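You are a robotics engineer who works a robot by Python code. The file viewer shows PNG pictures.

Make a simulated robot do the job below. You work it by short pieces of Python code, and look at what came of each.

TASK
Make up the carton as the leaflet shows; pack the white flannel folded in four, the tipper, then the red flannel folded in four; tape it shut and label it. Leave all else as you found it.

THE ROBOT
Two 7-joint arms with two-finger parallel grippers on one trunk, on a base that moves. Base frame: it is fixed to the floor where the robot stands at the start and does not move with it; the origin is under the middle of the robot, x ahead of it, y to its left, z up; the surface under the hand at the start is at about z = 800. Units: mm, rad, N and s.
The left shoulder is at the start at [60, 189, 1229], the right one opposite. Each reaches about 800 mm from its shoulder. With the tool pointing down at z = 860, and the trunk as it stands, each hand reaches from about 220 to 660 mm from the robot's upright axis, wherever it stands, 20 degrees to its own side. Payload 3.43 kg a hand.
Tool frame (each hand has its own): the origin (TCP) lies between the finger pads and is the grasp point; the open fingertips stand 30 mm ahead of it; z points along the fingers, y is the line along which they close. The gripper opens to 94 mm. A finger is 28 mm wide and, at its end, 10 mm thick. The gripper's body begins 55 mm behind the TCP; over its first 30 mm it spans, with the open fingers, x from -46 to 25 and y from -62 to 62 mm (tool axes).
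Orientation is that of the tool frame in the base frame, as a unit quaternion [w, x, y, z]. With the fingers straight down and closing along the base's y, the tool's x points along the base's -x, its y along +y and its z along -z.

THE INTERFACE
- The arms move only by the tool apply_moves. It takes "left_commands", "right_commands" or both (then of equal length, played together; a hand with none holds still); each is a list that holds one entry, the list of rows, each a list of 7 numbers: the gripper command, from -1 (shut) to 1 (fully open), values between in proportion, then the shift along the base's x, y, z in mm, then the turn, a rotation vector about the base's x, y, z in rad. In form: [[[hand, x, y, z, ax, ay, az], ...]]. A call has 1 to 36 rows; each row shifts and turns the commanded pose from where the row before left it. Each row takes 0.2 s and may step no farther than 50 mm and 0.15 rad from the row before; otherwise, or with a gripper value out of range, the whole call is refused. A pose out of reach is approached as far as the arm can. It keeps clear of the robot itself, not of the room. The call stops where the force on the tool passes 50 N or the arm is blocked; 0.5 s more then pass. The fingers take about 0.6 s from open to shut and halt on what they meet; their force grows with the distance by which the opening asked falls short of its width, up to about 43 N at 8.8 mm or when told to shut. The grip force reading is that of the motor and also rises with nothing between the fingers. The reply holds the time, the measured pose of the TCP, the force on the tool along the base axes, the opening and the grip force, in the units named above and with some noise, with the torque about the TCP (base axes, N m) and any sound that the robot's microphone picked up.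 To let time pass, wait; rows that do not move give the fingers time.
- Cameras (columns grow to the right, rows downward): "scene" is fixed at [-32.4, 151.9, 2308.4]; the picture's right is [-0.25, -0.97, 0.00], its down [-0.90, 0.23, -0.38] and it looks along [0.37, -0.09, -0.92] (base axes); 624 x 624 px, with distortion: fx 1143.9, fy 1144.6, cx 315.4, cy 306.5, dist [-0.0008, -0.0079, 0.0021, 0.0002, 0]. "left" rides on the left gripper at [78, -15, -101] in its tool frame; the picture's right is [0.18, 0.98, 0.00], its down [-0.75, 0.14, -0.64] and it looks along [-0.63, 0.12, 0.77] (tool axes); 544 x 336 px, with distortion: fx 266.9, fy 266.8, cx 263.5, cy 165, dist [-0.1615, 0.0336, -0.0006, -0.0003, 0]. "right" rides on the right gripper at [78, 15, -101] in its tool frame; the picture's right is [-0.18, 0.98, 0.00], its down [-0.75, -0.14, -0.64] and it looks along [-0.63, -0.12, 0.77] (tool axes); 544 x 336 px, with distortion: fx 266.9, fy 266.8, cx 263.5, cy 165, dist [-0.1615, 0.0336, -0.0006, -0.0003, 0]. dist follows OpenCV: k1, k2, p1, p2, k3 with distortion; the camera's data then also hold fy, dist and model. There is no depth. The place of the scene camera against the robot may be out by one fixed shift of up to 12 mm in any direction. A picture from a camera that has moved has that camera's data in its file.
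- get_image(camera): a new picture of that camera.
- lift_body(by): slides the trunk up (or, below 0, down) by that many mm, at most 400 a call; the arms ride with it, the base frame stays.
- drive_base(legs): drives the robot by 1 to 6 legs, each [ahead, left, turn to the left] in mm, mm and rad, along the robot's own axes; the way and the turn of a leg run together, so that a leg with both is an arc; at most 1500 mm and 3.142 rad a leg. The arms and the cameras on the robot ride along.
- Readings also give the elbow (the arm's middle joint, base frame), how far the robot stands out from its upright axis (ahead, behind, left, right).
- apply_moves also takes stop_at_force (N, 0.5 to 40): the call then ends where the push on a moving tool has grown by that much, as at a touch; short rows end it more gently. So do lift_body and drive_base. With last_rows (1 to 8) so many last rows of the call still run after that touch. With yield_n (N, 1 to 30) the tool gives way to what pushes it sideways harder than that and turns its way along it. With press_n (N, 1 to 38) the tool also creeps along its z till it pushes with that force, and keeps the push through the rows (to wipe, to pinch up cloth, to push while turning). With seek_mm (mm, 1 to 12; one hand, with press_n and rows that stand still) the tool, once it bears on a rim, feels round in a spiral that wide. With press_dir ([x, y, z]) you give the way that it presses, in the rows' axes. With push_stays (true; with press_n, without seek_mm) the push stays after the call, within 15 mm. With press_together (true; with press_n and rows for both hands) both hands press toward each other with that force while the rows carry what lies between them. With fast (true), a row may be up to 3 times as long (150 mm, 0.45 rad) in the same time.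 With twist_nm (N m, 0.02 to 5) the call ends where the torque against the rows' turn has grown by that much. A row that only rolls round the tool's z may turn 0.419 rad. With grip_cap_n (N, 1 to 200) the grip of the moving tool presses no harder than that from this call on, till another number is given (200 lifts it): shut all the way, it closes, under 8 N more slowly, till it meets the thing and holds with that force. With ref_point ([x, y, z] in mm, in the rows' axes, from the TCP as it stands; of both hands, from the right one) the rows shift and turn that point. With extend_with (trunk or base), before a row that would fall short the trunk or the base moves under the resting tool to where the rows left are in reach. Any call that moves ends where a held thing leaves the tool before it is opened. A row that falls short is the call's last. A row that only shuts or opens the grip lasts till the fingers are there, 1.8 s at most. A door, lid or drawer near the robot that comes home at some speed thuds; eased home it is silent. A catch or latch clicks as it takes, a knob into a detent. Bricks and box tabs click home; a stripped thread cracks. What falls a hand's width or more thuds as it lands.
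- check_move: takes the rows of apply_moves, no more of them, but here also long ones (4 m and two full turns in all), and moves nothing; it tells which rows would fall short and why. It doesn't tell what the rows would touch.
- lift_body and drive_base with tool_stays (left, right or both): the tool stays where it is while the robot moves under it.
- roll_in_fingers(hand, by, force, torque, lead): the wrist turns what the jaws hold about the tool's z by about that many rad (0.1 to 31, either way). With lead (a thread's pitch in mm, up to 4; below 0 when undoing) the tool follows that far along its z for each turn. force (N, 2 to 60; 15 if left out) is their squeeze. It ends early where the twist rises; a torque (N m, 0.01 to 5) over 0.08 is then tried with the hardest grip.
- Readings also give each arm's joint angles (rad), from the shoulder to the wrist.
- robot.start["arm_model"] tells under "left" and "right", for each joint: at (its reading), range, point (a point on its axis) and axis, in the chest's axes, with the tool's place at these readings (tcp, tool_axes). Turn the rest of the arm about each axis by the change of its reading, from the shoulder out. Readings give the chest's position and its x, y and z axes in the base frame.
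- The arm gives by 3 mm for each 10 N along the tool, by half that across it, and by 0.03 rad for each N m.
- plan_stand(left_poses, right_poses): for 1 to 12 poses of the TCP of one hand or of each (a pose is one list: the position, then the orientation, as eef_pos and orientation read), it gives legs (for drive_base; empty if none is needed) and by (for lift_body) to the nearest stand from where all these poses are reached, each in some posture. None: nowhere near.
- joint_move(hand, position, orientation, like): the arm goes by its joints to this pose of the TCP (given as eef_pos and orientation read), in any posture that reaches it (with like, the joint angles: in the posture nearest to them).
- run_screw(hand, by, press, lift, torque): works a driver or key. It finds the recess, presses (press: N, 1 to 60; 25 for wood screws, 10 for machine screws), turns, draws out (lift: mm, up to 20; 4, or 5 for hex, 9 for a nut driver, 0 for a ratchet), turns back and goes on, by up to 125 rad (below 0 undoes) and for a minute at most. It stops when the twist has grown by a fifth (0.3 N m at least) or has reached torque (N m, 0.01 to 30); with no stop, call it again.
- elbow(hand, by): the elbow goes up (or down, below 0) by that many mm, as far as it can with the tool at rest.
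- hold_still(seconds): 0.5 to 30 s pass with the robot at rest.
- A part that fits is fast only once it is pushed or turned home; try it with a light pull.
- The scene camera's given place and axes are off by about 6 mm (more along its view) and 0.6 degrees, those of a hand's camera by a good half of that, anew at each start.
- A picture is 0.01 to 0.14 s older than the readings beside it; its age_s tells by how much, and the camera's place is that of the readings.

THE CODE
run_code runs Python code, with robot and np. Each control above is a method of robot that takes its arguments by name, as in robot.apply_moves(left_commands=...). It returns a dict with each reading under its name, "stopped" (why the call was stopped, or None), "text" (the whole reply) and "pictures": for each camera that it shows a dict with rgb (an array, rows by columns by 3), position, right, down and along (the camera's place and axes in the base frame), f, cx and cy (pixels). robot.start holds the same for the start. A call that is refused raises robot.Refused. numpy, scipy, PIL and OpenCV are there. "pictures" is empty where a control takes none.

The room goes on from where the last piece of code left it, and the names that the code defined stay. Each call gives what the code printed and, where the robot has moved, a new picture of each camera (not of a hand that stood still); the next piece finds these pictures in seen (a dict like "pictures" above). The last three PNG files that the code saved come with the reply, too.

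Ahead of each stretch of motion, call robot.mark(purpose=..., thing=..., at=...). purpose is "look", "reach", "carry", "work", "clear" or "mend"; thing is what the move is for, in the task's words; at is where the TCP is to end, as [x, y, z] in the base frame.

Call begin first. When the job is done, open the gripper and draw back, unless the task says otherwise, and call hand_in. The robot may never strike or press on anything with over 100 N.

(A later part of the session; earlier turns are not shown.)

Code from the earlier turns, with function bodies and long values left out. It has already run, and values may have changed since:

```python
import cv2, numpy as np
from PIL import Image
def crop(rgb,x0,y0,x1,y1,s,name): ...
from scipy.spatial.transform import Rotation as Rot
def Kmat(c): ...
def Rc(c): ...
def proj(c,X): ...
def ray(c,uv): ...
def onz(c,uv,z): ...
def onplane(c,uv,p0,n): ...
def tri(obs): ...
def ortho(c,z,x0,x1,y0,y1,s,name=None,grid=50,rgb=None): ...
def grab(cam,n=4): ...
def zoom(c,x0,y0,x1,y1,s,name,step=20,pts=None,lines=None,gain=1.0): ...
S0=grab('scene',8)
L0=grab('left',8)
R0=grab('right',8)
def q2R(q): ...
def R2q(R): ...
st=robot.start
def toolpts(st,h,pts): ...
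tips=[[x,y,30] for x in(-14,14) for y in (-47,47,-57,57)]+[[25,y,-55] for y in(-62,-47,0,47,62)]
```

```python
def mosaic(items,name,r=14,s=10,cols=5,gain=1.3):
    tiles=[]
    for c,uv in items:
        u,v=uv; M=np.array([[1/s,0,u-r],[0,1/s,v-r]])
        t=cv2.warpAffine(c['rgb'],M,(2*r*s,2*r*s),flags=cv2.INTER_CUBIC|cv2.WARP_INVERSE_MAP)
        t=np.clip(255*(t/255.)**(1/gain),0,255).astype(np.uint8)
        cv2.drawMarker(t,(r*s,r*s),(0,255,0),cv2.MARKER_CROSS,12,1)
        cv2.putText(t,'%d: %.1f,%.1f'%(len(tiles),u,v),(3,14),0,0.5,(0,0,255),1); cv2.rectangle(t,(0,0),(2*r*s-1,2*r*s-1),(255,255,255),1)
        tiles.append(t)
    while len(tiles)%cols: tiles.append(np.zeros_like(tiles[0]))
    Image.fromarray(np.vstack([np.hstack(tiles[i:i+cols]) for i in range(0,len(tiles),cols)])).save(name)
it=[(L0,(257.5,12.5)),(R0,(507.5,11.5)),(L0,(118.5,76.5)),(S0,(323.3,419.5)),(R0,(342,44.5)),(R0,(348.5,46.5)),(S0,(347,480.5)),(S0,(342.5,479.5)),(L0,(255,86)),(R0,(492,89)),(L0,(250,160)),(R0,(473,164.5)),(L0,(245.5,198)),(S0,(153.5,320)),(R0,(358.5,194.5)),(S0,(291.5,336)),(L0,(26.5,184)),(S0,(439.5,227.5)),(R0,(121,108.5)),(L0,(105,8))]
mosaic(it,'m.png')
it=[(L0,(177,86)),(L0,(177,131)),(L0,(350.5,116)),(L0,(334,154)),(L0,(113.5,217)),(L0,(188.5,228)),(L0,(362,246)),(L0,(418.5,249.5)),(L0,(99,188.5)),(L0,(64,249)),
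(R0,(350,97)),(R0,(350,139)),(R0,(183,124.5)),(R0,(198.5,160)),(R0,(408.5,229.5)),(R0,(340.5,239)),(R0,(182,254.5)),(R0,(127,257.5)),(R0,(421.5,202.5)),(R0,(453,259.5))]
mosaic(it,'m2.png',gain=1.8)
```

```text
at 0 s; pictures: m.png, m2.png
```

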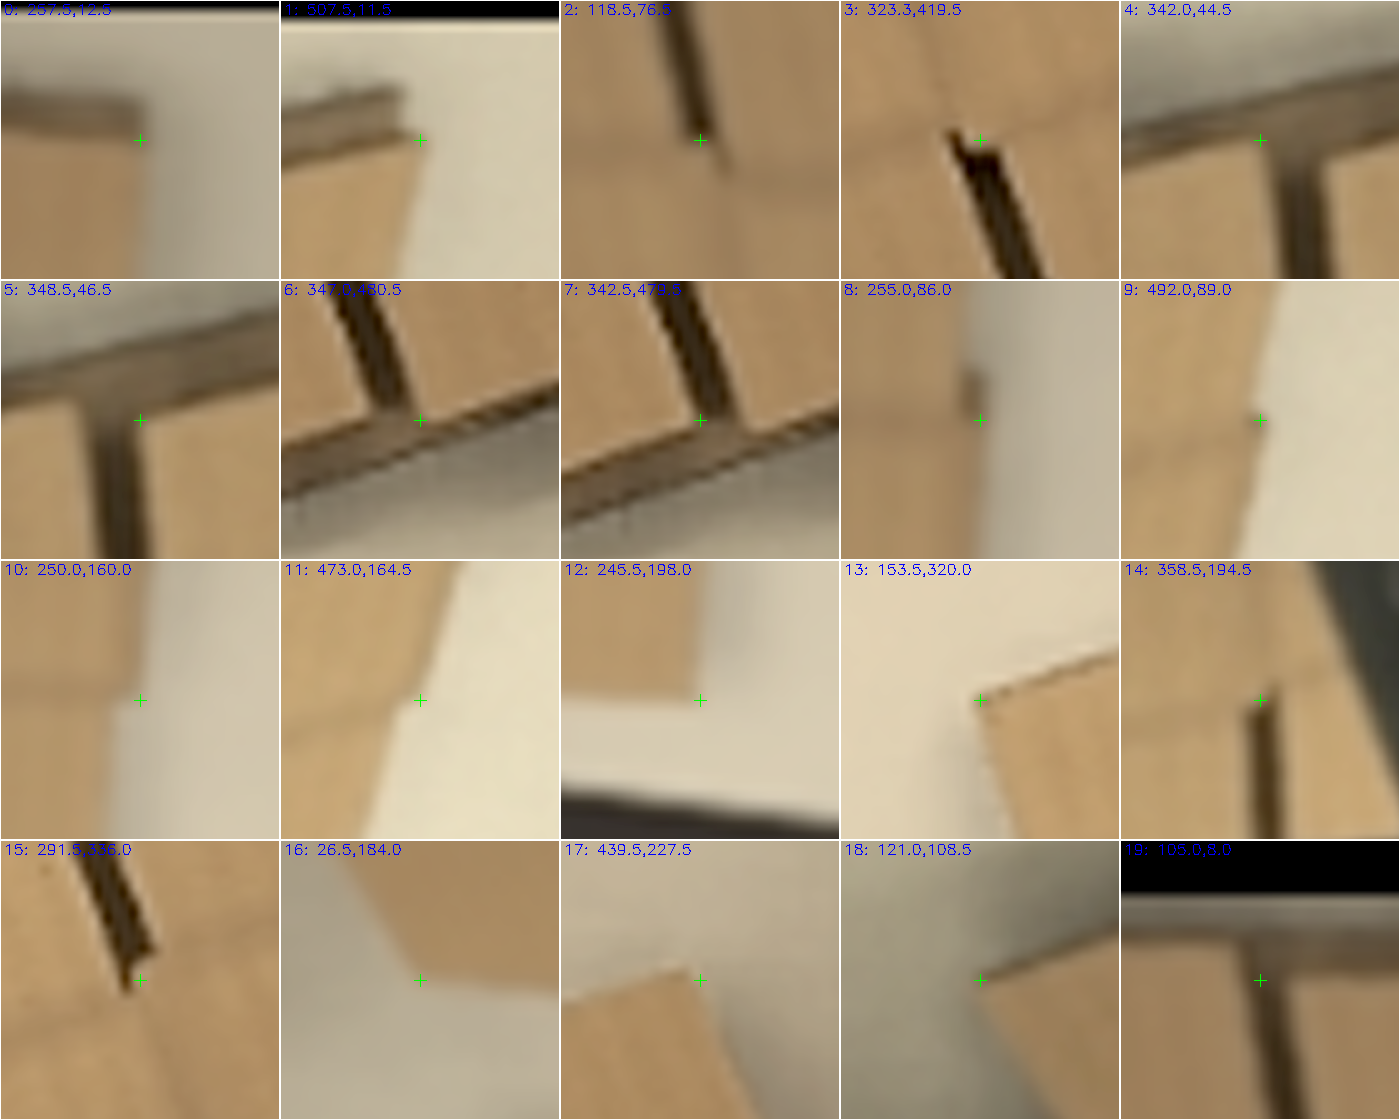

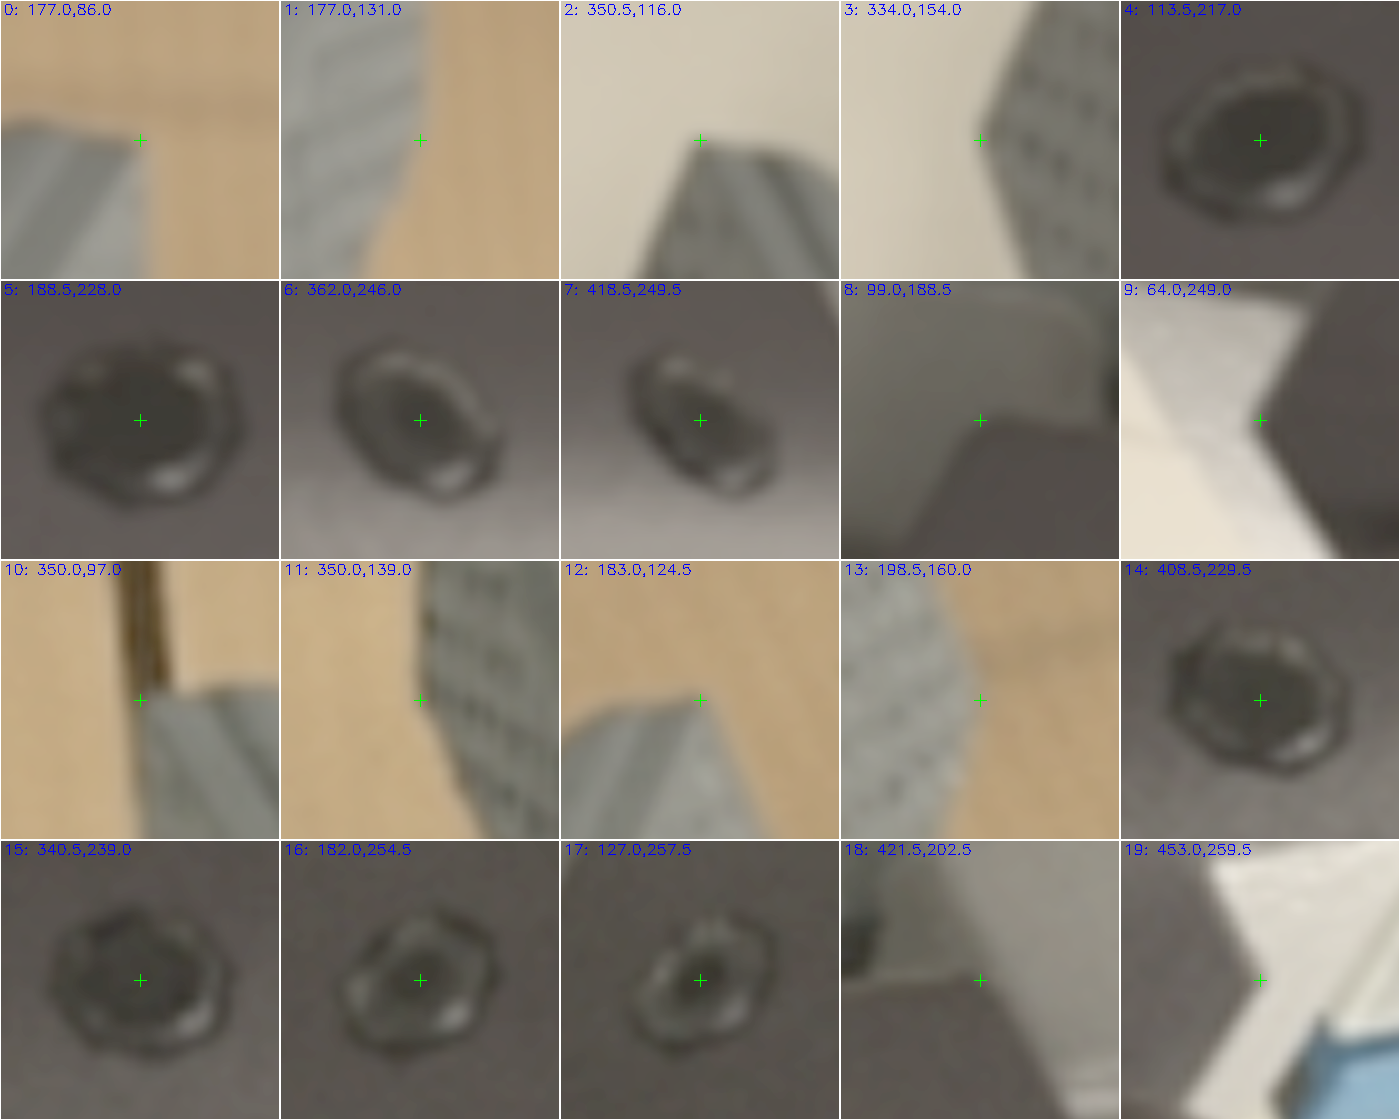

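```python
from scipy.optimize import least_squares
NOM={'left':dict(p=np.array([78,-15,-101.])),'right':dict(p=np.array([78,15,-101.]))}
def nomR(h):
    s=1 if h=='left' else -1
    r=np.array([0.1847*s,0.9828,0]);a=np.array([-0.6312,0.1185*s,0.7665]);r/=np.linalg.norm(r);a-=r*(a@r);a/=np.linalg.norm(a)
    return np.array([r,np.cross(a,r),a])
for h in NOM: NOM[h]['R']=nomR(h)
def camfix(c,name,d,tool=None):
    # d: 3 shift + 3 rot, in the camera's own axes
    R=Rc(c); U,_,Vt=np.linalg.svd(R); R=U@Vt
    c2=dict(c); p=c['position']+R.T@d[:3]; R2=Rot.from_rotvec(d[3:6]).as_matrix()@R
    if tool is not None:
        p=p+tool[:3]; R2=R2@Rot.from_rotvec(tool[3:6]).as_matrix().T
    c2['position']=p; c2['right'],c2['down'],c2['along']=R2; return c2
def nomcam(h):
    c=dict(L0); c['position']=NOM[h]['p']; c['right'],c['down'],c['along']=NOM[h]['R']; return c
W={'P1':[('left',(257.7,13)),('right',(507.8,11.7))],
'P1low':[('left',(257.9,8.3)),('right',(505.8,6.3))],
'P2':[('left',(118.7,76.8)),('scene',(323.6,420.3))],
'P3l':[('right',(342.2,44.5)),('scene',(347,481)),('left',(103.3,4.3))],
'P3s':[('right',(348.5,46.5)),('scene',(342.3,479.5)),('left',(107.7,7.6))],
'P4':[('left',(255.5,86.5)),('right',(492.3,89))],
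'P5':[('left',(250,160)),('right',(473,164.2))],
'P6':[('left',(245.3,198.3)),('scene',(153.3,320.5))],
'P7':[('right',(358.4,195)),('scene',(292,334))],
'P8':[('left',(26.5,184)),('scene',(438.5,226.5))]}
names=list(W); raw={'left':L0,'right':R0,'scene':S0}
def gripobs(g):
    sx,y1,y2,sz,bx,by,bz,tx,ty,tz=g
    return [('left',(177.3,86.2),(tx,-ty,tz)),('left',(177.3,131),(-tx,-ty,tz)),('left',(350.2,116),(tx,ty,tz)),('left',(334,154),(-tx,ty,tz)),
    ('left',(113.8,217),(sx,-y2,sz)),('left',(188.5,228.2),(sx,-y1,sz)),('left',(361.8,246.2),(sx,y1,sz)),('left',(418.7,249.8),(sx,y2,sz)),('left',(98.8,188),(bx,-by,bz)),
    ('right',(350,96.8),(tx,ty,tz)),('right',(350,139),(-tx,ty,tz)),('right',(183.3,124.2),(tx,-ty,tz)),('right',(198.7,160),(-tx,-ty,tz)),
    ('right',(408.5,229.5),(sx,y2,sz)),('right',(340.5,239.2),(sx,y1,sz)),('right',(182,254.7),(sx,-y1,sz)),('right',(127.3,257.8),(sx,-y2,sz)),('right',(421.8,202),(bx,by,bz))]
g0=np.array([24,22,40,-62,24,45,-55,14,47,30.]); gs=np.array([5,20,20,20,3,20,3,.7,.7,.7])
X0=np.array([onz(raw[W[n][0][0]],W[n][0][1],810) for n in names])
def unpack(v): return dict(left=v[0:6],right=v[6:12],scene=v[12:18]),dict(left=v[18:24],right=v[24:30],scene=None),v[30:40],v[40:].reshape(-1,3)
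def res(v):
    d,t,g,X=unpack(v); r=[]
    for k in('left','right'):
        r+=list(d[k][:3]/3)+list(d[k][3:]/0.006)+list(t[k][:3]/2.5)+list(t[k][3:]/0.005)
    r+=list(d['scene'][:3]/8)+list(d['scene'][3:]/0.01)+list((g-g0)/gs)
    C={k:camfix(raw[k],k,d[k],t[k]) for k in raw}
    for n,x in zip(names,X):
        for k,uv in W[n]: r+=list((proj(C[k],x)[0]-uv)/0.5)
    for k,uv,p in gripobs(g): r+=list((proj(camfix(nomcam(k),k,d[k]),p)[0]-uv)/0.7)
    for uv,p in (((370.5,458),(14,51,29)),((454,438),(14,-51,29))):
        r+=list((proj(C['scene'],toolpts(st,'right',[p])+t['right'][:3])[0]-uv)/1.0)
    return np.array(r)
v0=np.concatenate([np.zeros(30),g0,X0.ravel()])
sol=least_squares(res,v0,x_scale='jac'); d,t,g,X=unpack(sol.x)
np.set_printoptions(precision=3,suppress=True,linewidth=160)
print(sol.cost,d,t,g); 
for n,x in zip(names,X): print(n,x)
print(res(sol.x)[40:].round(1))
CAL={k:d[k].copy() for k in d}
def fix(c,name): return camfix(c,name,CAL[name])
```

```text
12.29361375935761 {'left': array([ 0.775,  0.84 ,  3.355, -0.002, -0.001, -0.001]), 'right': array([-3.423, -3.622, -2.665,  0.001, -0.002,  0.004]), 'scene': array([-0.721, -5.701,  7.855, -0.013,  0.007,  0.005])} {'left': array([ 2.432,  0.158,  1.499,  0.001, -0.004, -0.001]), 'right': array([-3.232, -0.028, -1.003, -0.003,  0.003,  0.001]), 'scene': None} [ 23.488  21.425  39.059 -62.219  24.437  45.677 -54.913  13.775  47.23   29.829]
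P1 [330.633 201.02  805.787]
P1low [326.1   200.394 801.757]
P2 [433.56   32.72  806.517]
P3l [343.798  23.069 808.724]
P3s [346.584  28.946 810.16 ]
P4 [420.642 213.877 802.787]
P5 [544.612 225.711 801.896]
P6 [639.947 231.663 795.183]
P7 [566.679  45.411 808.085]
P8 [ 682.307 -203.492  803.186]
[-0.   0.1  0.  -0.1 -0.   0.1  0.  -0.1  0.   0.1  0.1  0.1  0.  -0.3 -0.  -0.2 -0.   0.1 -0.1  0.3 -0.1  0.3 -0.  -0.1  0.1 -0.2 -0.   0.2 -0.1  0.3  0.
 -0.3  0.3  0.   0.2 -0.1 -0.1  0.1 -0.1  0.1 -0.1 -0.2 -0.2 -0.1  0.1  0.   0.3 -0.8  0.3 -0.4 -0.3  0.3 -0.4  0.4  0.1  0.1 -0.2 -0.1 -0.1 -0.2  0.3 -0.
  0.6  0.5 -0.3 -0.5  0.1 -0.2  0.2  0.9 -0.4 -0.2  0.  -0.1 -0.3  0.  -0.  -0.   0.4  0.   1.6 -0.7 -1.4  0.4]
at 0 s; pictures: none, as the robot has not moved
```

```python
AM=robot.start['arm_model']
def fk(h,q,chest=None,full=False):
    m=AM[h]; R=np.eye(3); p=np.zeros(3); pts=[]; ax=[]
    for i in range(7):
        a=np.array(m['axis'][i]); a=a/np.linalg.norm(a); o=np.array(m['point'][i])
        pts.append(R@o+p); ax.append(R@a)
        Ri=Rot.from_rotvec(a*(q[i]-m['at'][i])).as_matrix()
        p=p+R@(o-Ri@o); R=R@Ri
    T=R@np.array(m['tcp'])+p; Rt=R@np.array(m['tool_axes']).T
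    if chest is not None:
        cp,cR=chest; T=cp+cR@T; Rt=cR@Rt; pts=[cp+cR@x for x in pts]; ax=[cR@x for x in ax]
    return (T,Rt,np.array(pts),np.array(ax)) if full else (T,Rt)
def chestof(r): return np.array(r['chest position']),np.array(r['chest axes']).T
for h in('left','right'):
    T,Rt=fk(h,st[h+'_joint angles'],chestof(st)); print(T,st[h+'_eef_pos'],Rt)
def ik(h,pos,R,chest,q0,w=0.02):
    rg=np.array(AM[h]['range']); lo=rg[:,0]+0.03; hi=rg[:,1]-0.03; q0=np.clip(np.array(q0,float),lo+1e-3,hi-1e-3)
    def f(q):
        T,Rt=fk(h,q,chest); return np.concatenate([(T-pos)/100,Rot.from_matrix(Rt@R.T).as_rotvec(),w*(q-q0)])
    s=least_squares(f,q0,bounds=(lo,hi),max_nfev=60); e=f(s.x)
    return s.x,np.linalg.norm(e[:3])*100,np.linalg.norm(e[3:6])
def unit(v): v=np.array(v,float); return v/np.linalg.norm(v)
def frame(z,x=None,y=None):
    z=unit(z)
    if x is not None: x=unit(np.array(x,float)-z*(z@np.array(x,float))); y=np.cross(z,x)
    else: y=unit(np.array(y,float)-z*(z@np.array(y,float))); x=np.cross(y,z)
    return np.array([x,y,z]).T
def Rz(a): return Rot.from_rotvec([0,0,a]).as_matrix()
def Rax(ax,a): return Rot.from_rotvec(unit(ax)*a).as_matrix()
D=np.deg2rad
STATE=dict(st); GR={'left':1.0,'right':1.0}
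def pose(h): return np.array(STATE[h+'_eef_pos'],float),q2R(STATE[h+'_orientation'])
def g_of(w): return float(np.clip(w/47.-1,-1,1))
def dense(start,wps,rnd=0.0):
    # start=(p,R,g); wps=[(p,R,g)], None keeps; returns a dense list with corners rounded
    P=[start]
    for w in wps:
        w=list(w)+[None]*(3-len(w)); P.append(tuple(P[-1][i] if w[i] is None else (np.array(w[i],float) if i<2 else w[i]) for i in range(3)))
    def lerp(a,b,t): return (a[0]+(b[0]-a[0])*t,Rot.from_rotvec(Rot.from_matrix(b[1]@a[1].T).as_rotvec()*t).as_matrix()@a[1],a[2]+(b[2]-a[2])*t)
    out=[P[0]]; n=len(P)
    L=[np.linalg.norm(P[i+1][0]-P[i][0])+1e-6 for i in range(n-1)]
    for i in range(n-1):
        t0=min(0.45,rnd/L[i]) if (rnd and i>0) else 0; t1=1-min(0.45,rnd/L[i]) if (rnd and i<n-2) else 1
        for t in np.linspace(t0,t1,12)[1:]: out.append(lerp(P[i],P[i+1],t))
        if rnd and i<n-2:
            a=lerp(P[i],P[i+1],t1); b=lerp(P[i+1],P[i+2],min(0.45,rnd/L[i+1]))
            for t in np.linspace(0,1,9)[1:]: out.append(lerp(lerp(a,P[i+1],t),lerp(P[i+1],b,t),t))
    return out,lerp
def cost_of(path,v,w):
    c=[0]
    for a,b in zip(path[:-1],path[1:]):
        c.append(c[-1]+max(np.linalg.norm(b[0]-a[0])/v,np.linalg.norm(Rot.from_matrix(b[1]@a[1].T).as_rotvec())/w,abs(b[2]-a[2])/0.7,1e-9))
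    return np.array(c)
def ease(n):
    if n<=2: return np.arange(1,n+1)/n
    s=np.ones(n); s[0]=0.55; s[-1]=0.45
    return np.cumsum(s)/s.sum()
def plan(left=None,right=None,v=40,w=0.13,rnd=30,sync=False,start=None):
    paths={};cs={}
    for h,wp in(('left',left),('right',right)):
        if wp is None: continue
        s0=(*pose(h),GR[h]) if not(start and h in start) else start[h]
        paths[h],lerp=dense(s0,wp,0 if sync else rnd); cs[h]=cost_of(paths[h],v,w)
    if sync and len(cs)==2:
        c=np.concatenate([[0],np.cumsum(np.maximum(np.diff(cs['left']),np.diff(cs['right'])))]); cs={h:c for h in cs}
    tot=max(c[-1] for c in cs.values()); n=int(np.ceil(tot))+(1 if tot>1.5 else 0); n=max(n,1)
    rows={};poses={}
    for h in paths:
        c=cs[h]; prev=paths[h][0]; rows[h]=[]; poses[h]=[]
        for e in ease(n):
            s=min(e*c[-1],c[-1]); i=min(np.searchsorted(c,s,'right')-1,len(c)-2); cur=lerp(paths[h][i],paths[h][i+1],(s-c[i])/(c[i+1]-c[i]))
            rows[h].append([float(np.clip(cur[2],-1,1))]+[float(x) for x in cur[0]-prev[0]]+[float(x) for x in Rot.from_matrix(cur[1]@prev[1].T).as_rotvec()]); poses[h].append(cur); prev=cur
    return rows,poses
def show(r,hs=('left','right')):
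    print('t=%.1f stopped:'%r['time_s'],r['stopped'])
    for h in hs:
        if h+'_eef_pos' in r: print(' ',h,np.array(r[h+'_eef_pos']),'z',q2R(r[h+'_orientation'])[:,2].round(2),'F',r[h+'_force'],'T',r[h+'_torque'],'open',r[h+'_opening'],r[h+'_finger_force'],'q',np.round(r[h+'_joint angles'],2).tolist())
    for l in r['text'].split('\n'):
        if not l.startswith(('left_','right_','time_s','trunk','robot x','stands','chest')): print('  >',l)
def upd(r):
    STATE.update({k:v for k,v in r.items() if k not in('pictures',)}); return r
def run(rows,quiet=False,**kw):
    n=len(next(iter(rows.values())))
    for i in range(0,n,36):
        r=robot.apply_moves(**{h+'_commands':[rows[h][i:i+36]] for h in rows},**kw); upd(r)
        for h in rows: GR[h]=rows[h][i:i+36][-1][0]
        if r['stopped']: break
    if not quiet: show(r,list(rows))
    return r
def chk(rows):
    r=robot.check_move(**{h+'_commands':[rows[h][:36]] for h in rows}); print(len(next(iter(rows.values()))),'rows:',r['text']); return r
def go(left=None,right=None,v=40,w=0.13,rnd=30,sync=False,**kw):
    rows,_=plan(left,right,v,w,rnd,sync); return run(rows,**kw)
def mark(purpose,thing,at): robot.mark(purpose=purpose,thing=thing,at=[float(round(x,1)) for x in at])
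def trace(poses,chest=None,q=None,every=3):
    chest=chest or chestof(STATE); out={}
    for h in poses:
        qq=(q or {}).get(h,STATE[h+'_joint angles'])
        for i,(p,R,g) in enumerate(poses[h]):
            qq,e1,e2=ik(h,p,R,chest,qq)
            if i%every==0 or i==len(poses[h])-1 or e1>3: 
                pts=fk(h,qq,chest,True)[2]; print(h,i,qq.round(2),'err %.0f %.2f'%(e1,e2),'elb',pts[3].round(),'wr',pts[5].round())
        out[h]=qq
    return out
yaw=D(5.4); U=np.array([np.cos(yaw),np.sin(yaw),0]); V=np.array([-np.sin(yaw),np.cos(yaw),0]); Z=np.array([0,0,1.])
a=D(55); Rh=frame(U*np.cos(a)-Z*np.sin(a),x=-V)
print(Rh)
rows,ps=plan(right=[([350,-5,860],Rh,g_of(50))]); chk(rows); trace(ps)
b=D(35); Rp=frame(-V*np.sin(b)-Z*np.cos(b),x=V)
rows,ps=plan(left=[([482,240,850],Rp,1)]); chk(rows); trace(ps)
```

```text
[ 351.405  210.625 1034.585] [352.8, 211.3, 1033.4] [[-1.    -0.    -0.01 ]
 [-0.     1.    -0.001]
 [ 0.01  -0.001 -1.   ]]
[346.028 -53.317 980.459] [347.1, -53.0, 979.3] [[-1.     0.01   0.001]
 [ 0.01   1.     0.002]
 [-0.001  0.002 -1.   ]]
[[ 0.094 -0.816  0.571]
 [-0.996 -0.077  0.054]
 [-0.    -0.574 -0.819]]
15 rows: every row is in reach
right 0 [-0.46  0.45  0.51  1.94 -0.1   0.23  0.51] err 0 0.00 elb [ 256.  -91. 1434.] wr [ 344.  -48. 1179.]
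right 3 [-0.57  0.3   0.91  1.69 -0.74  0.23  0.89] err 0 0.00 elb [ 234.  -77. 1405.] wr [ 318.  -23. 1151.]
right 6 [-0.67  0.14  1.32  1.4  -1.17  0.29  1.05] err 0 0.00 elb [ 205.  -75. 1369.] wr [ 290.   -8. 1118.]
right 9 [-0.74  0.07  1.63  1.16 -1.55  0.35  1.12] err 0 0.00 elb [ 181.  -78. 1333.] wr [ 263.   -4. 1083.]
right 12 [-0.78  0.22  1.63  1.14 -2.14  0.46  1.41] err 0 0.00 elb [ 186.  -64. 1308.] wr [ 241.  -10. 1046.]
right 14 [-0.79  0.29  1.63  1.12 -2.35  0.54  1.45] err 0 0.00 elb [ 190.  -60. 1294.] wr [ 233.  -16. 1028.]
14 rows: every row is in reach
left 0 [ 0.09  0.29  0.45  2.07  0.07  0.32 -0.22] err 0 0.00 elb [ 236.  205. 1475.] wr [ 357.  217. 1231.]
left 3 [ 0.19  0.26  0.79  1.77  0.58  0.3  -1.14] err 0 0.00 elb [ 252.  226. 1431.] wr [ 368.  249. 1185.]
left 6 [ 0.28  0.33  1.05  1.4   0.83  0.44 -1.78] err 0 0.00 elb [ 265.  248. 1375.] wr [ 389.  285. 1135.]
left 9 [ 0.35  0.58  1.06  1.08  0.86  0.63 -2.18] err 0 0.00 elb [ 288.  272. 1315.] wr [ 421.  321. 1082.]
left 12 [ 0.39  0.95  0.9   0.77  0.79  0.87 -2.44] err 0 0.00 elb [ 312.  291. 1244.] wr [ 464.  353. 1026.]
left 13 [ 0.39  1.01  0.86  0.73  0.77  0.9  -2.47] err 0 0.00 elb [ 315.  293. 1232.] wr [ 471.  357. 1018.]
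at 0 s; pictures: scene
```

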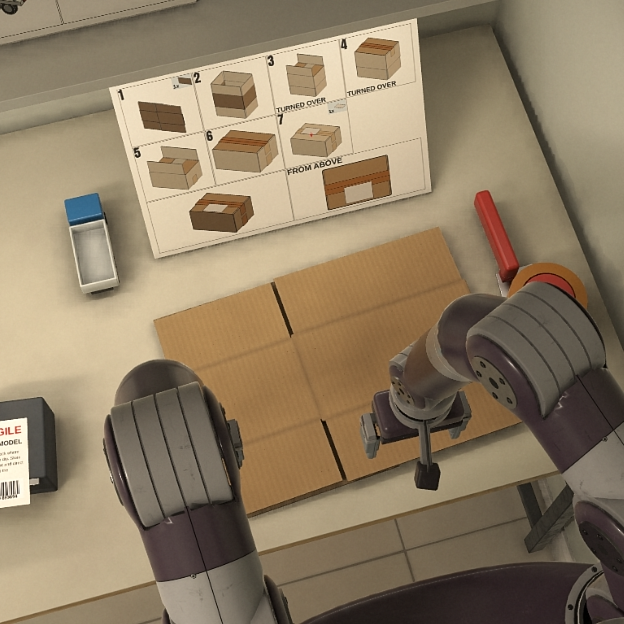

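```python
Sc=fix(S0,'scene'); Lc=camfix(L0,'left',d['left'],t['left']); Rcm=camfix(R0,'right',d['right'],t['right'])
zoom(S0,0,380,80,520,8,'a.png',step=10,gain=1.8); zoom(L0,360,100,480,215,9,'b.png',step=10,gain=2.0)
print('label near right',tri([(Sc,(30.5,504.5)),(Lc,(428,125))]))
print('disp base near right',tri([(Sc,(57.5,490)),(Lc,(381,114))]))
print('leaflet near right',tri([(Sc,(431,192)),(Lc,(36.5,202))]))
print('tipper bed near left',tri([(Sc,(81,286.5)),(Rcm,(502,234))]))
for n,uv in dict(edge1=(60,608),edge2=(500,487),cornerfar=(491,26),leafL=(155,258)).items(): print(n,onz(Sc,uv,798))
```

```text
label near right (array([397.76 , 426.486, 867.021]), [0.7743681896782367, 0.7743681896783039])
disp base near right (array([428.974, 402.348, 795.012]), [0.07659406604091162, 0.07659406604079937])
leaflet near right (array([ 744.086, -210.341,  796.394]), [0.41324763521568075, 0.41324763521569613])
tipper bed near left (array([696.515, 317.746, 840.023]), [1.0497049736184234, 1.0497049736181876])
edge1 [274.094 422.346 798.   ]
edge2 [ 289.061 -174.629  798.   ]
cornerfar [1010.188 -387.613  798.   ]
leafL [735.243 210.986 798.   ]
at 0 s; pictures: a.png, b.png
```

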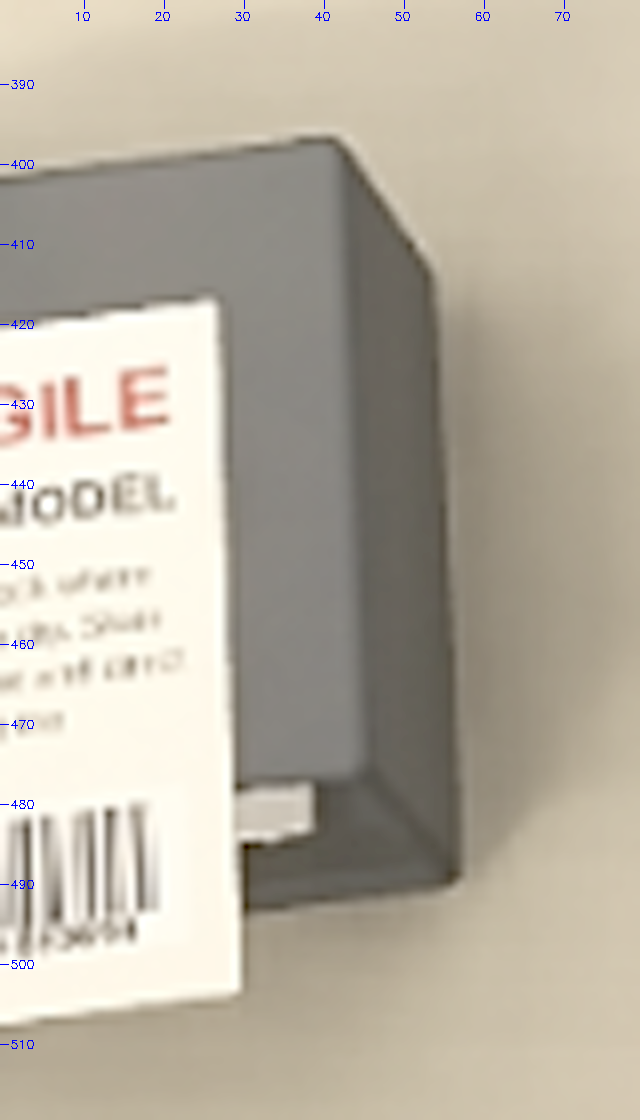

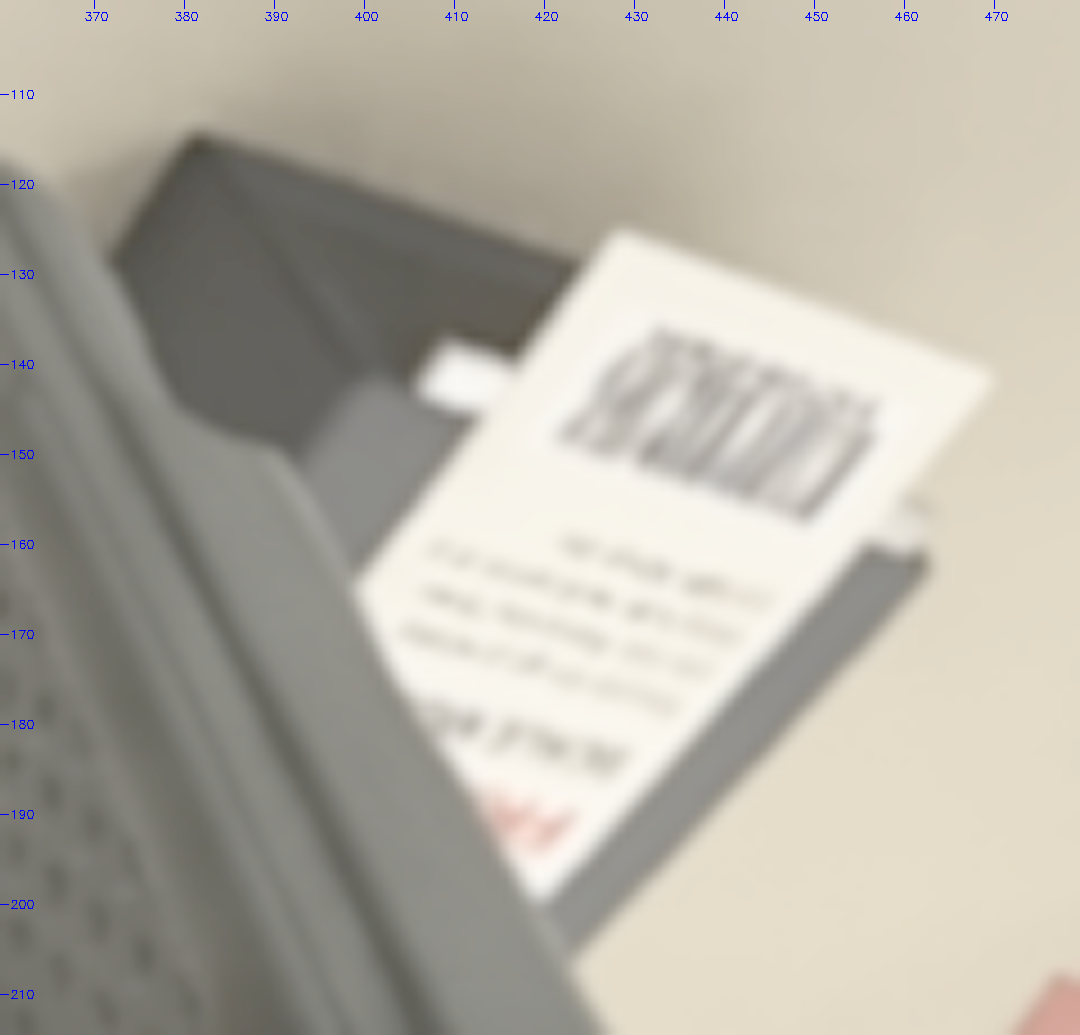

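```python
ch=(np.array([-150,60,1229.]),np.eye(3))
def tr(h,lst,ch,q=None):
    q=STATE[h+'_joint angles'] if q is None else q
    for p,R in lst:
        for k in range(3): q,e1,e2=ik(h,np.array(p,float),R,ch,q)
        pts=fk(h,q,ch,True)[2]; print(h,np.round(p),q.round(2),'err %.0f %.2f'%(e1,e2),'J3',pts[2].round(),'elb',pts[3].round(),'wr',pts[5].round())
    return q
b=D(32); Rp=Rz(D(12))@frame(-V*np.sin(b)-Z*np.cos(b),x=V)
Rd=frame(-Z,x=[-1,0,0])
tr('left',[([300,260,950],Rz(-0.7)@Rd),([445,240,830],Rp)],ch)
tr('right',[([300,0,900],Rz(0.7)@Rd),([350,-5,830],Rh),([370,-5,850],Rh),([365,50,980],Rh),([355,180,1030],Rh)],ch)
Rh2=frame(Rh[:,2],x=V)
tr('right',[([300,0,900],Rz(-0.7)@Rd),([350,-5,830],Rh2),([370,-5,850],Rh2),([365,50,980],Rh2),([355,180,1030],Rh2)],ch)
```

```text
left [300 260 950] [ 0.03  0.71  0.38  1.67  0.    0.38 -0.73] err 0 0.00 J3 [  11.  251. 1351.] elb [ 168.  256. 1393.] wr [ 300.  260. 1155.]
left [445 240 830] [ 0.19  1.5   0.2   0.74  0.81  0.82 -2.06] err 0 0.00 J3 [  64.  278. 1241.] elb [ 214.  306. 1187.] wr [ 413.  344. 1004.]
right [300   0 900] [-0.32  0.88  0.39  1.51 -0.    0.36 -0.38] err 0 0.00 J3 [  24.  -91. 1331.] elb [ 178.  -40. 1346.] wr [ 300.   -0. 1105.]
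right [350  -5 830] [-0.34  1.07  0.52  1.5   0.26 -0.57 -1.59] err 0 0.00 J3 [  40.  -83. 1305.] elb [ 189.  -31. 1267.] wr [233. -16. 998.]
right [370  -5 850] [-0.32  1.04  0.49  1.5   0.27 -0.5  -1.62] err 0 0.00 J3 [  38.  -87. 1310.] elb [ 190.  -37. 1283.] wr [ 253.  -16. 1018.]
right [365  50 980] [-0.46  0.75  0.3   1.78  0.67 -0.34 -1.91] err 0 0.00 J3 [   5.  -81. 1346.] elb [ 144.  -13. 1395.] wr [ 248.   39. 1148.]
right [ 355  180 1030] [-0.74  0.89 -0.01  1.69  1.76 -0.36 -2.79] err 0 0.00 J3 [  -1.  -47. 1330.] elb [ 106.   50. 1405.] wr [ 238.  169. 1198.]
right [300   0 900] [-0.32  0.88  0.39  1.51 -0.    0.36  1.02] err 0 0.00 J3 [  24.  -91. 1331.] elb [ 178.  -40. 1346.] wr [ 300.   -0. 1105.]
right [350  -5 830] [-0.34  1.02  0.63  1.42  0.27 -0.54  1.54] err 0 0.00 J3 [  36.  -85. 1313.] elb [ 183.  -34. 1265.] wr [233. -16. 998.]
right [370  -5 850] [-0.32  0.99  0.59  1.42  0.28 -0.48  1.5 ] err 0 0.00 J3 [  34.  -88. 1317.] elb [ 185.  -39. 1281.] wr [ 253.  -16. 1018.]
right [365  50 980] [-0.46  0.71  0.38  1.73  0.7  -0.33  1.2 ] err 0 0.00 J3 [   0.  -84. 1350.] elb [ 141.  -14. 1393.] wr [ 248.   39. 1148.]
right [ 355  180 1030] [-0.74  0.87  0.03  1.66  1.77 -0.36  0.34] err 0 0.00 J3 [  -2.  -48. 1332.] elb [ 106.   49. 1404.] wr [ 238.  169. 1198.]
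at 0 s; pictures: none, as the robot has not moved
```

```python
mark('reach','carton',[197,47,979])
r=upd(robot.drive_base(legs=[[-150,100,0]])); show(r); print(r['robot x, y, heading'],r['chest position'])
cA=np.array([442,216,805.5]); pL=cA-30*Rp[:,2]
cE=np.array([348,-7,803.]); pR=cE-30*Rh[:,2]-20*Rh[:,1]
rows,ps=plan(left=[(pL+[0,0,35],Rp,-1)],right=[(pR-22*U+[0,0,22],Rh,g_of(40))]); chk(rows)
```

```text
t=2.1 stopped: None
  left [ 199.1  311.7 1033.5] z [-0.01 -0.   -1.  ] F [0.4, 0.0, 0.0] T [0.0, 0.06, 0.01] open 94.0 0.1 q [0.08, 0.26, 0.44, 2.09, 0.0, 0.36, -0.08]
  right [193.7  47.9 979.5] z [-0.  0. -1.] F [0.2, 0.0, 0.0] T [0.01, 0.02, -0.01] open 94.0 0.1 q [-0.44, 0.44, 0.49, 1.96, 0.0, 0.25, 0.44]
[-152.8, 98.5, 0.001] [-152.0, 101.2, 1228.2]
15 rows: every row is in reach
at 2 s; pictures: scene, right, left
```

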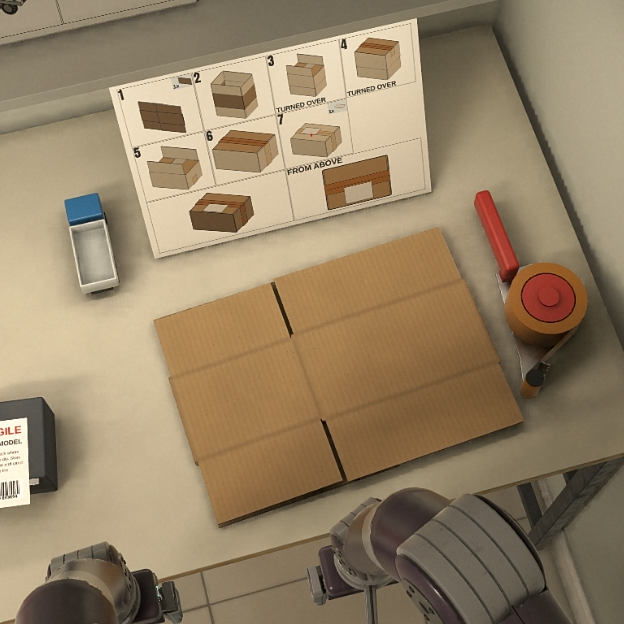

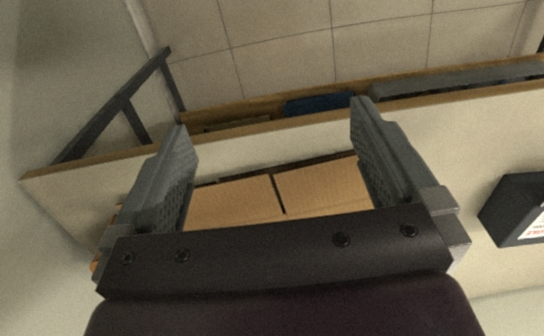

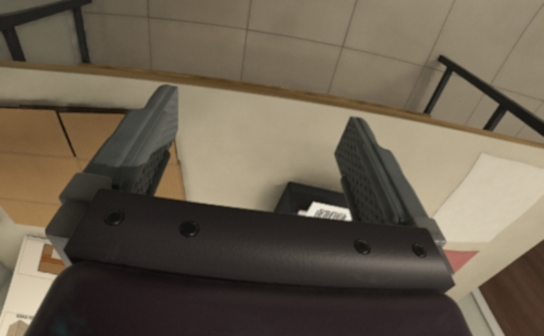

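```python
S1=grab('scene',10);L1=grab('left',6);R1=grab('right',6); st1=dict(STATE)
zoom(S1,460,180,600,410,6,'a.png',step=10,gain=1.4)
zoom(R1,170,130,380,230,7,'b.png',step=10,gain=1.5)
zoom(S1,190,400,540,540,4,'c.png',step=20,gain=1.3)
```

```text
at 2 s; pictures: a.png, b.png, c.png
```

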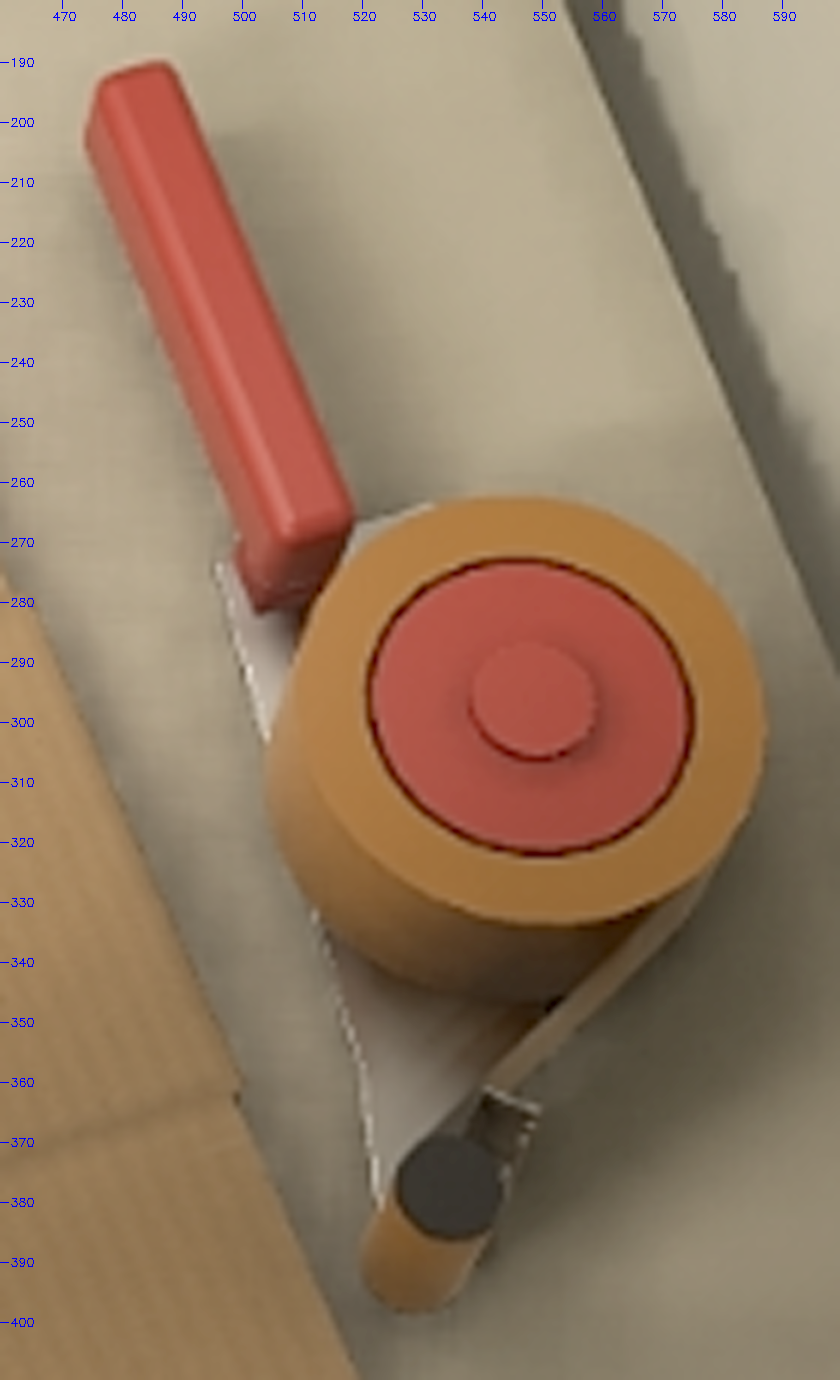

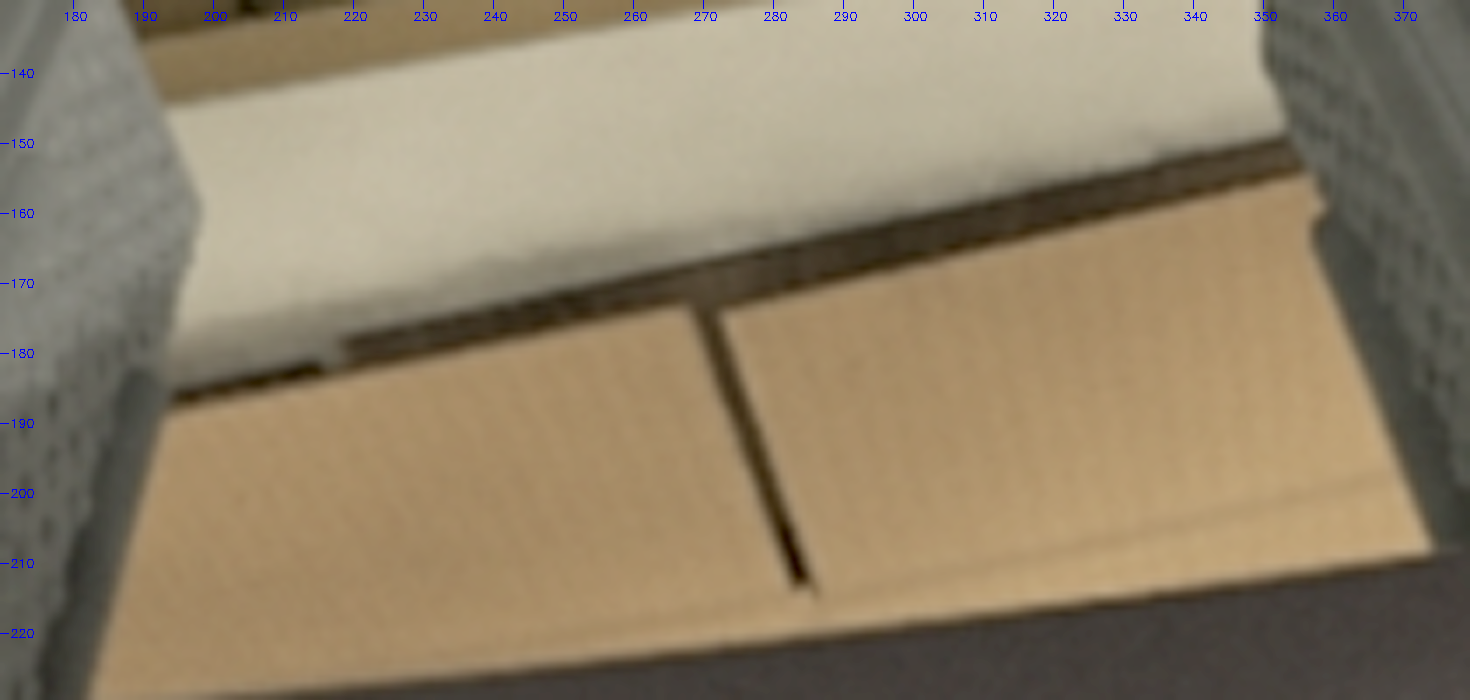

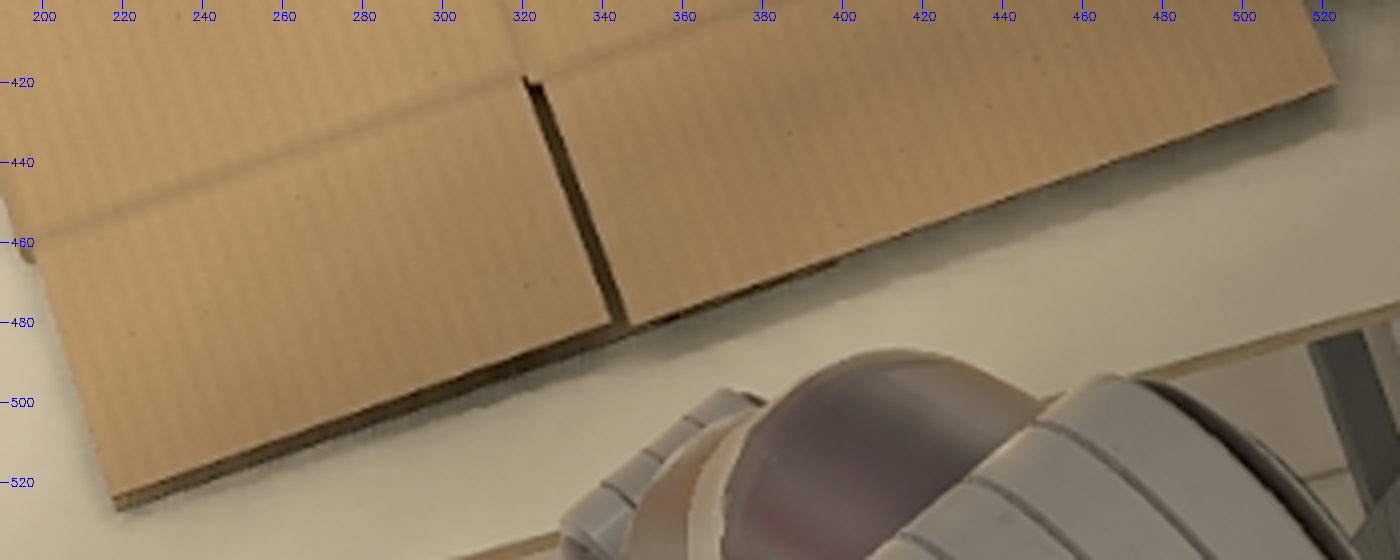

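```python
mark('reach','carton',pR-22*U+[0,0,22])
r=run(rows)
```

```text
t=6.3 stopped: None
  left [436.  229.5 866.7] z [ 0.16 -0.51 -0.85] F [1.0, 0.6, -0.1] T [-0.08, 0.1, -0.09] open 0.0 33.7 q [0.09, 1.18, 0.59, 0.68, 0.85, 0.77, -2.0]
  right [324.  -10.5 861.6] z [ 0.57  0.05 -0.82] F [0.3, -0.1, 0.2] T [0.03, 0.05, 0.0] open 41.2 0.1 q [-0.22, 0.38, 1.65, 0.78, -2.87, 0.28, 1.42]
  > left joints allow a turn about the tool's z of: [1.047, -5.061]
  > right joints allow a turn about the tool's z of: [1.571, -4.363]
at 6 s; pictures: scene, right, left
```

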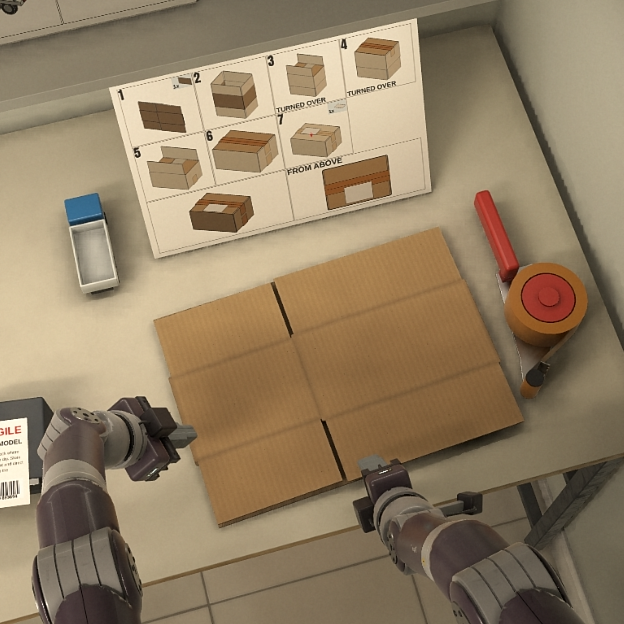

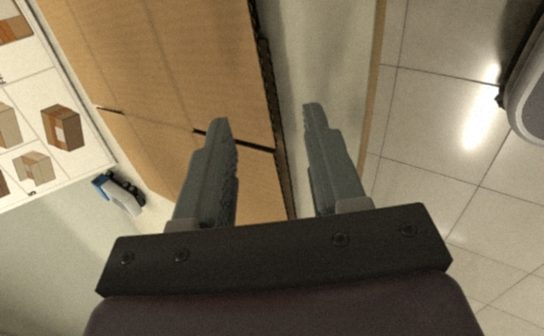

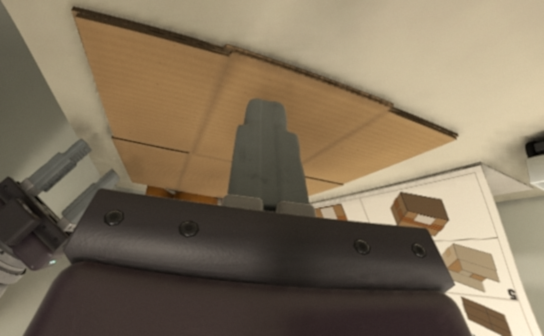

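```python
S2=grab('scene',6);L2=grab('left',8);R2=grab('right',8); st2=dict(STATE)
zoom(R2,200,0,340,230,5,'a.png',step=10,gain=1.8)
zoom(L2,60,0,470,150,3.6,'b.png',step=20,gain=1.7)
zoom(L2,0,120,140,290,6,'c.png',step=10,gain=1.7)
```

```text
at 6 s; pictures: a.png, b.png, c.png
```

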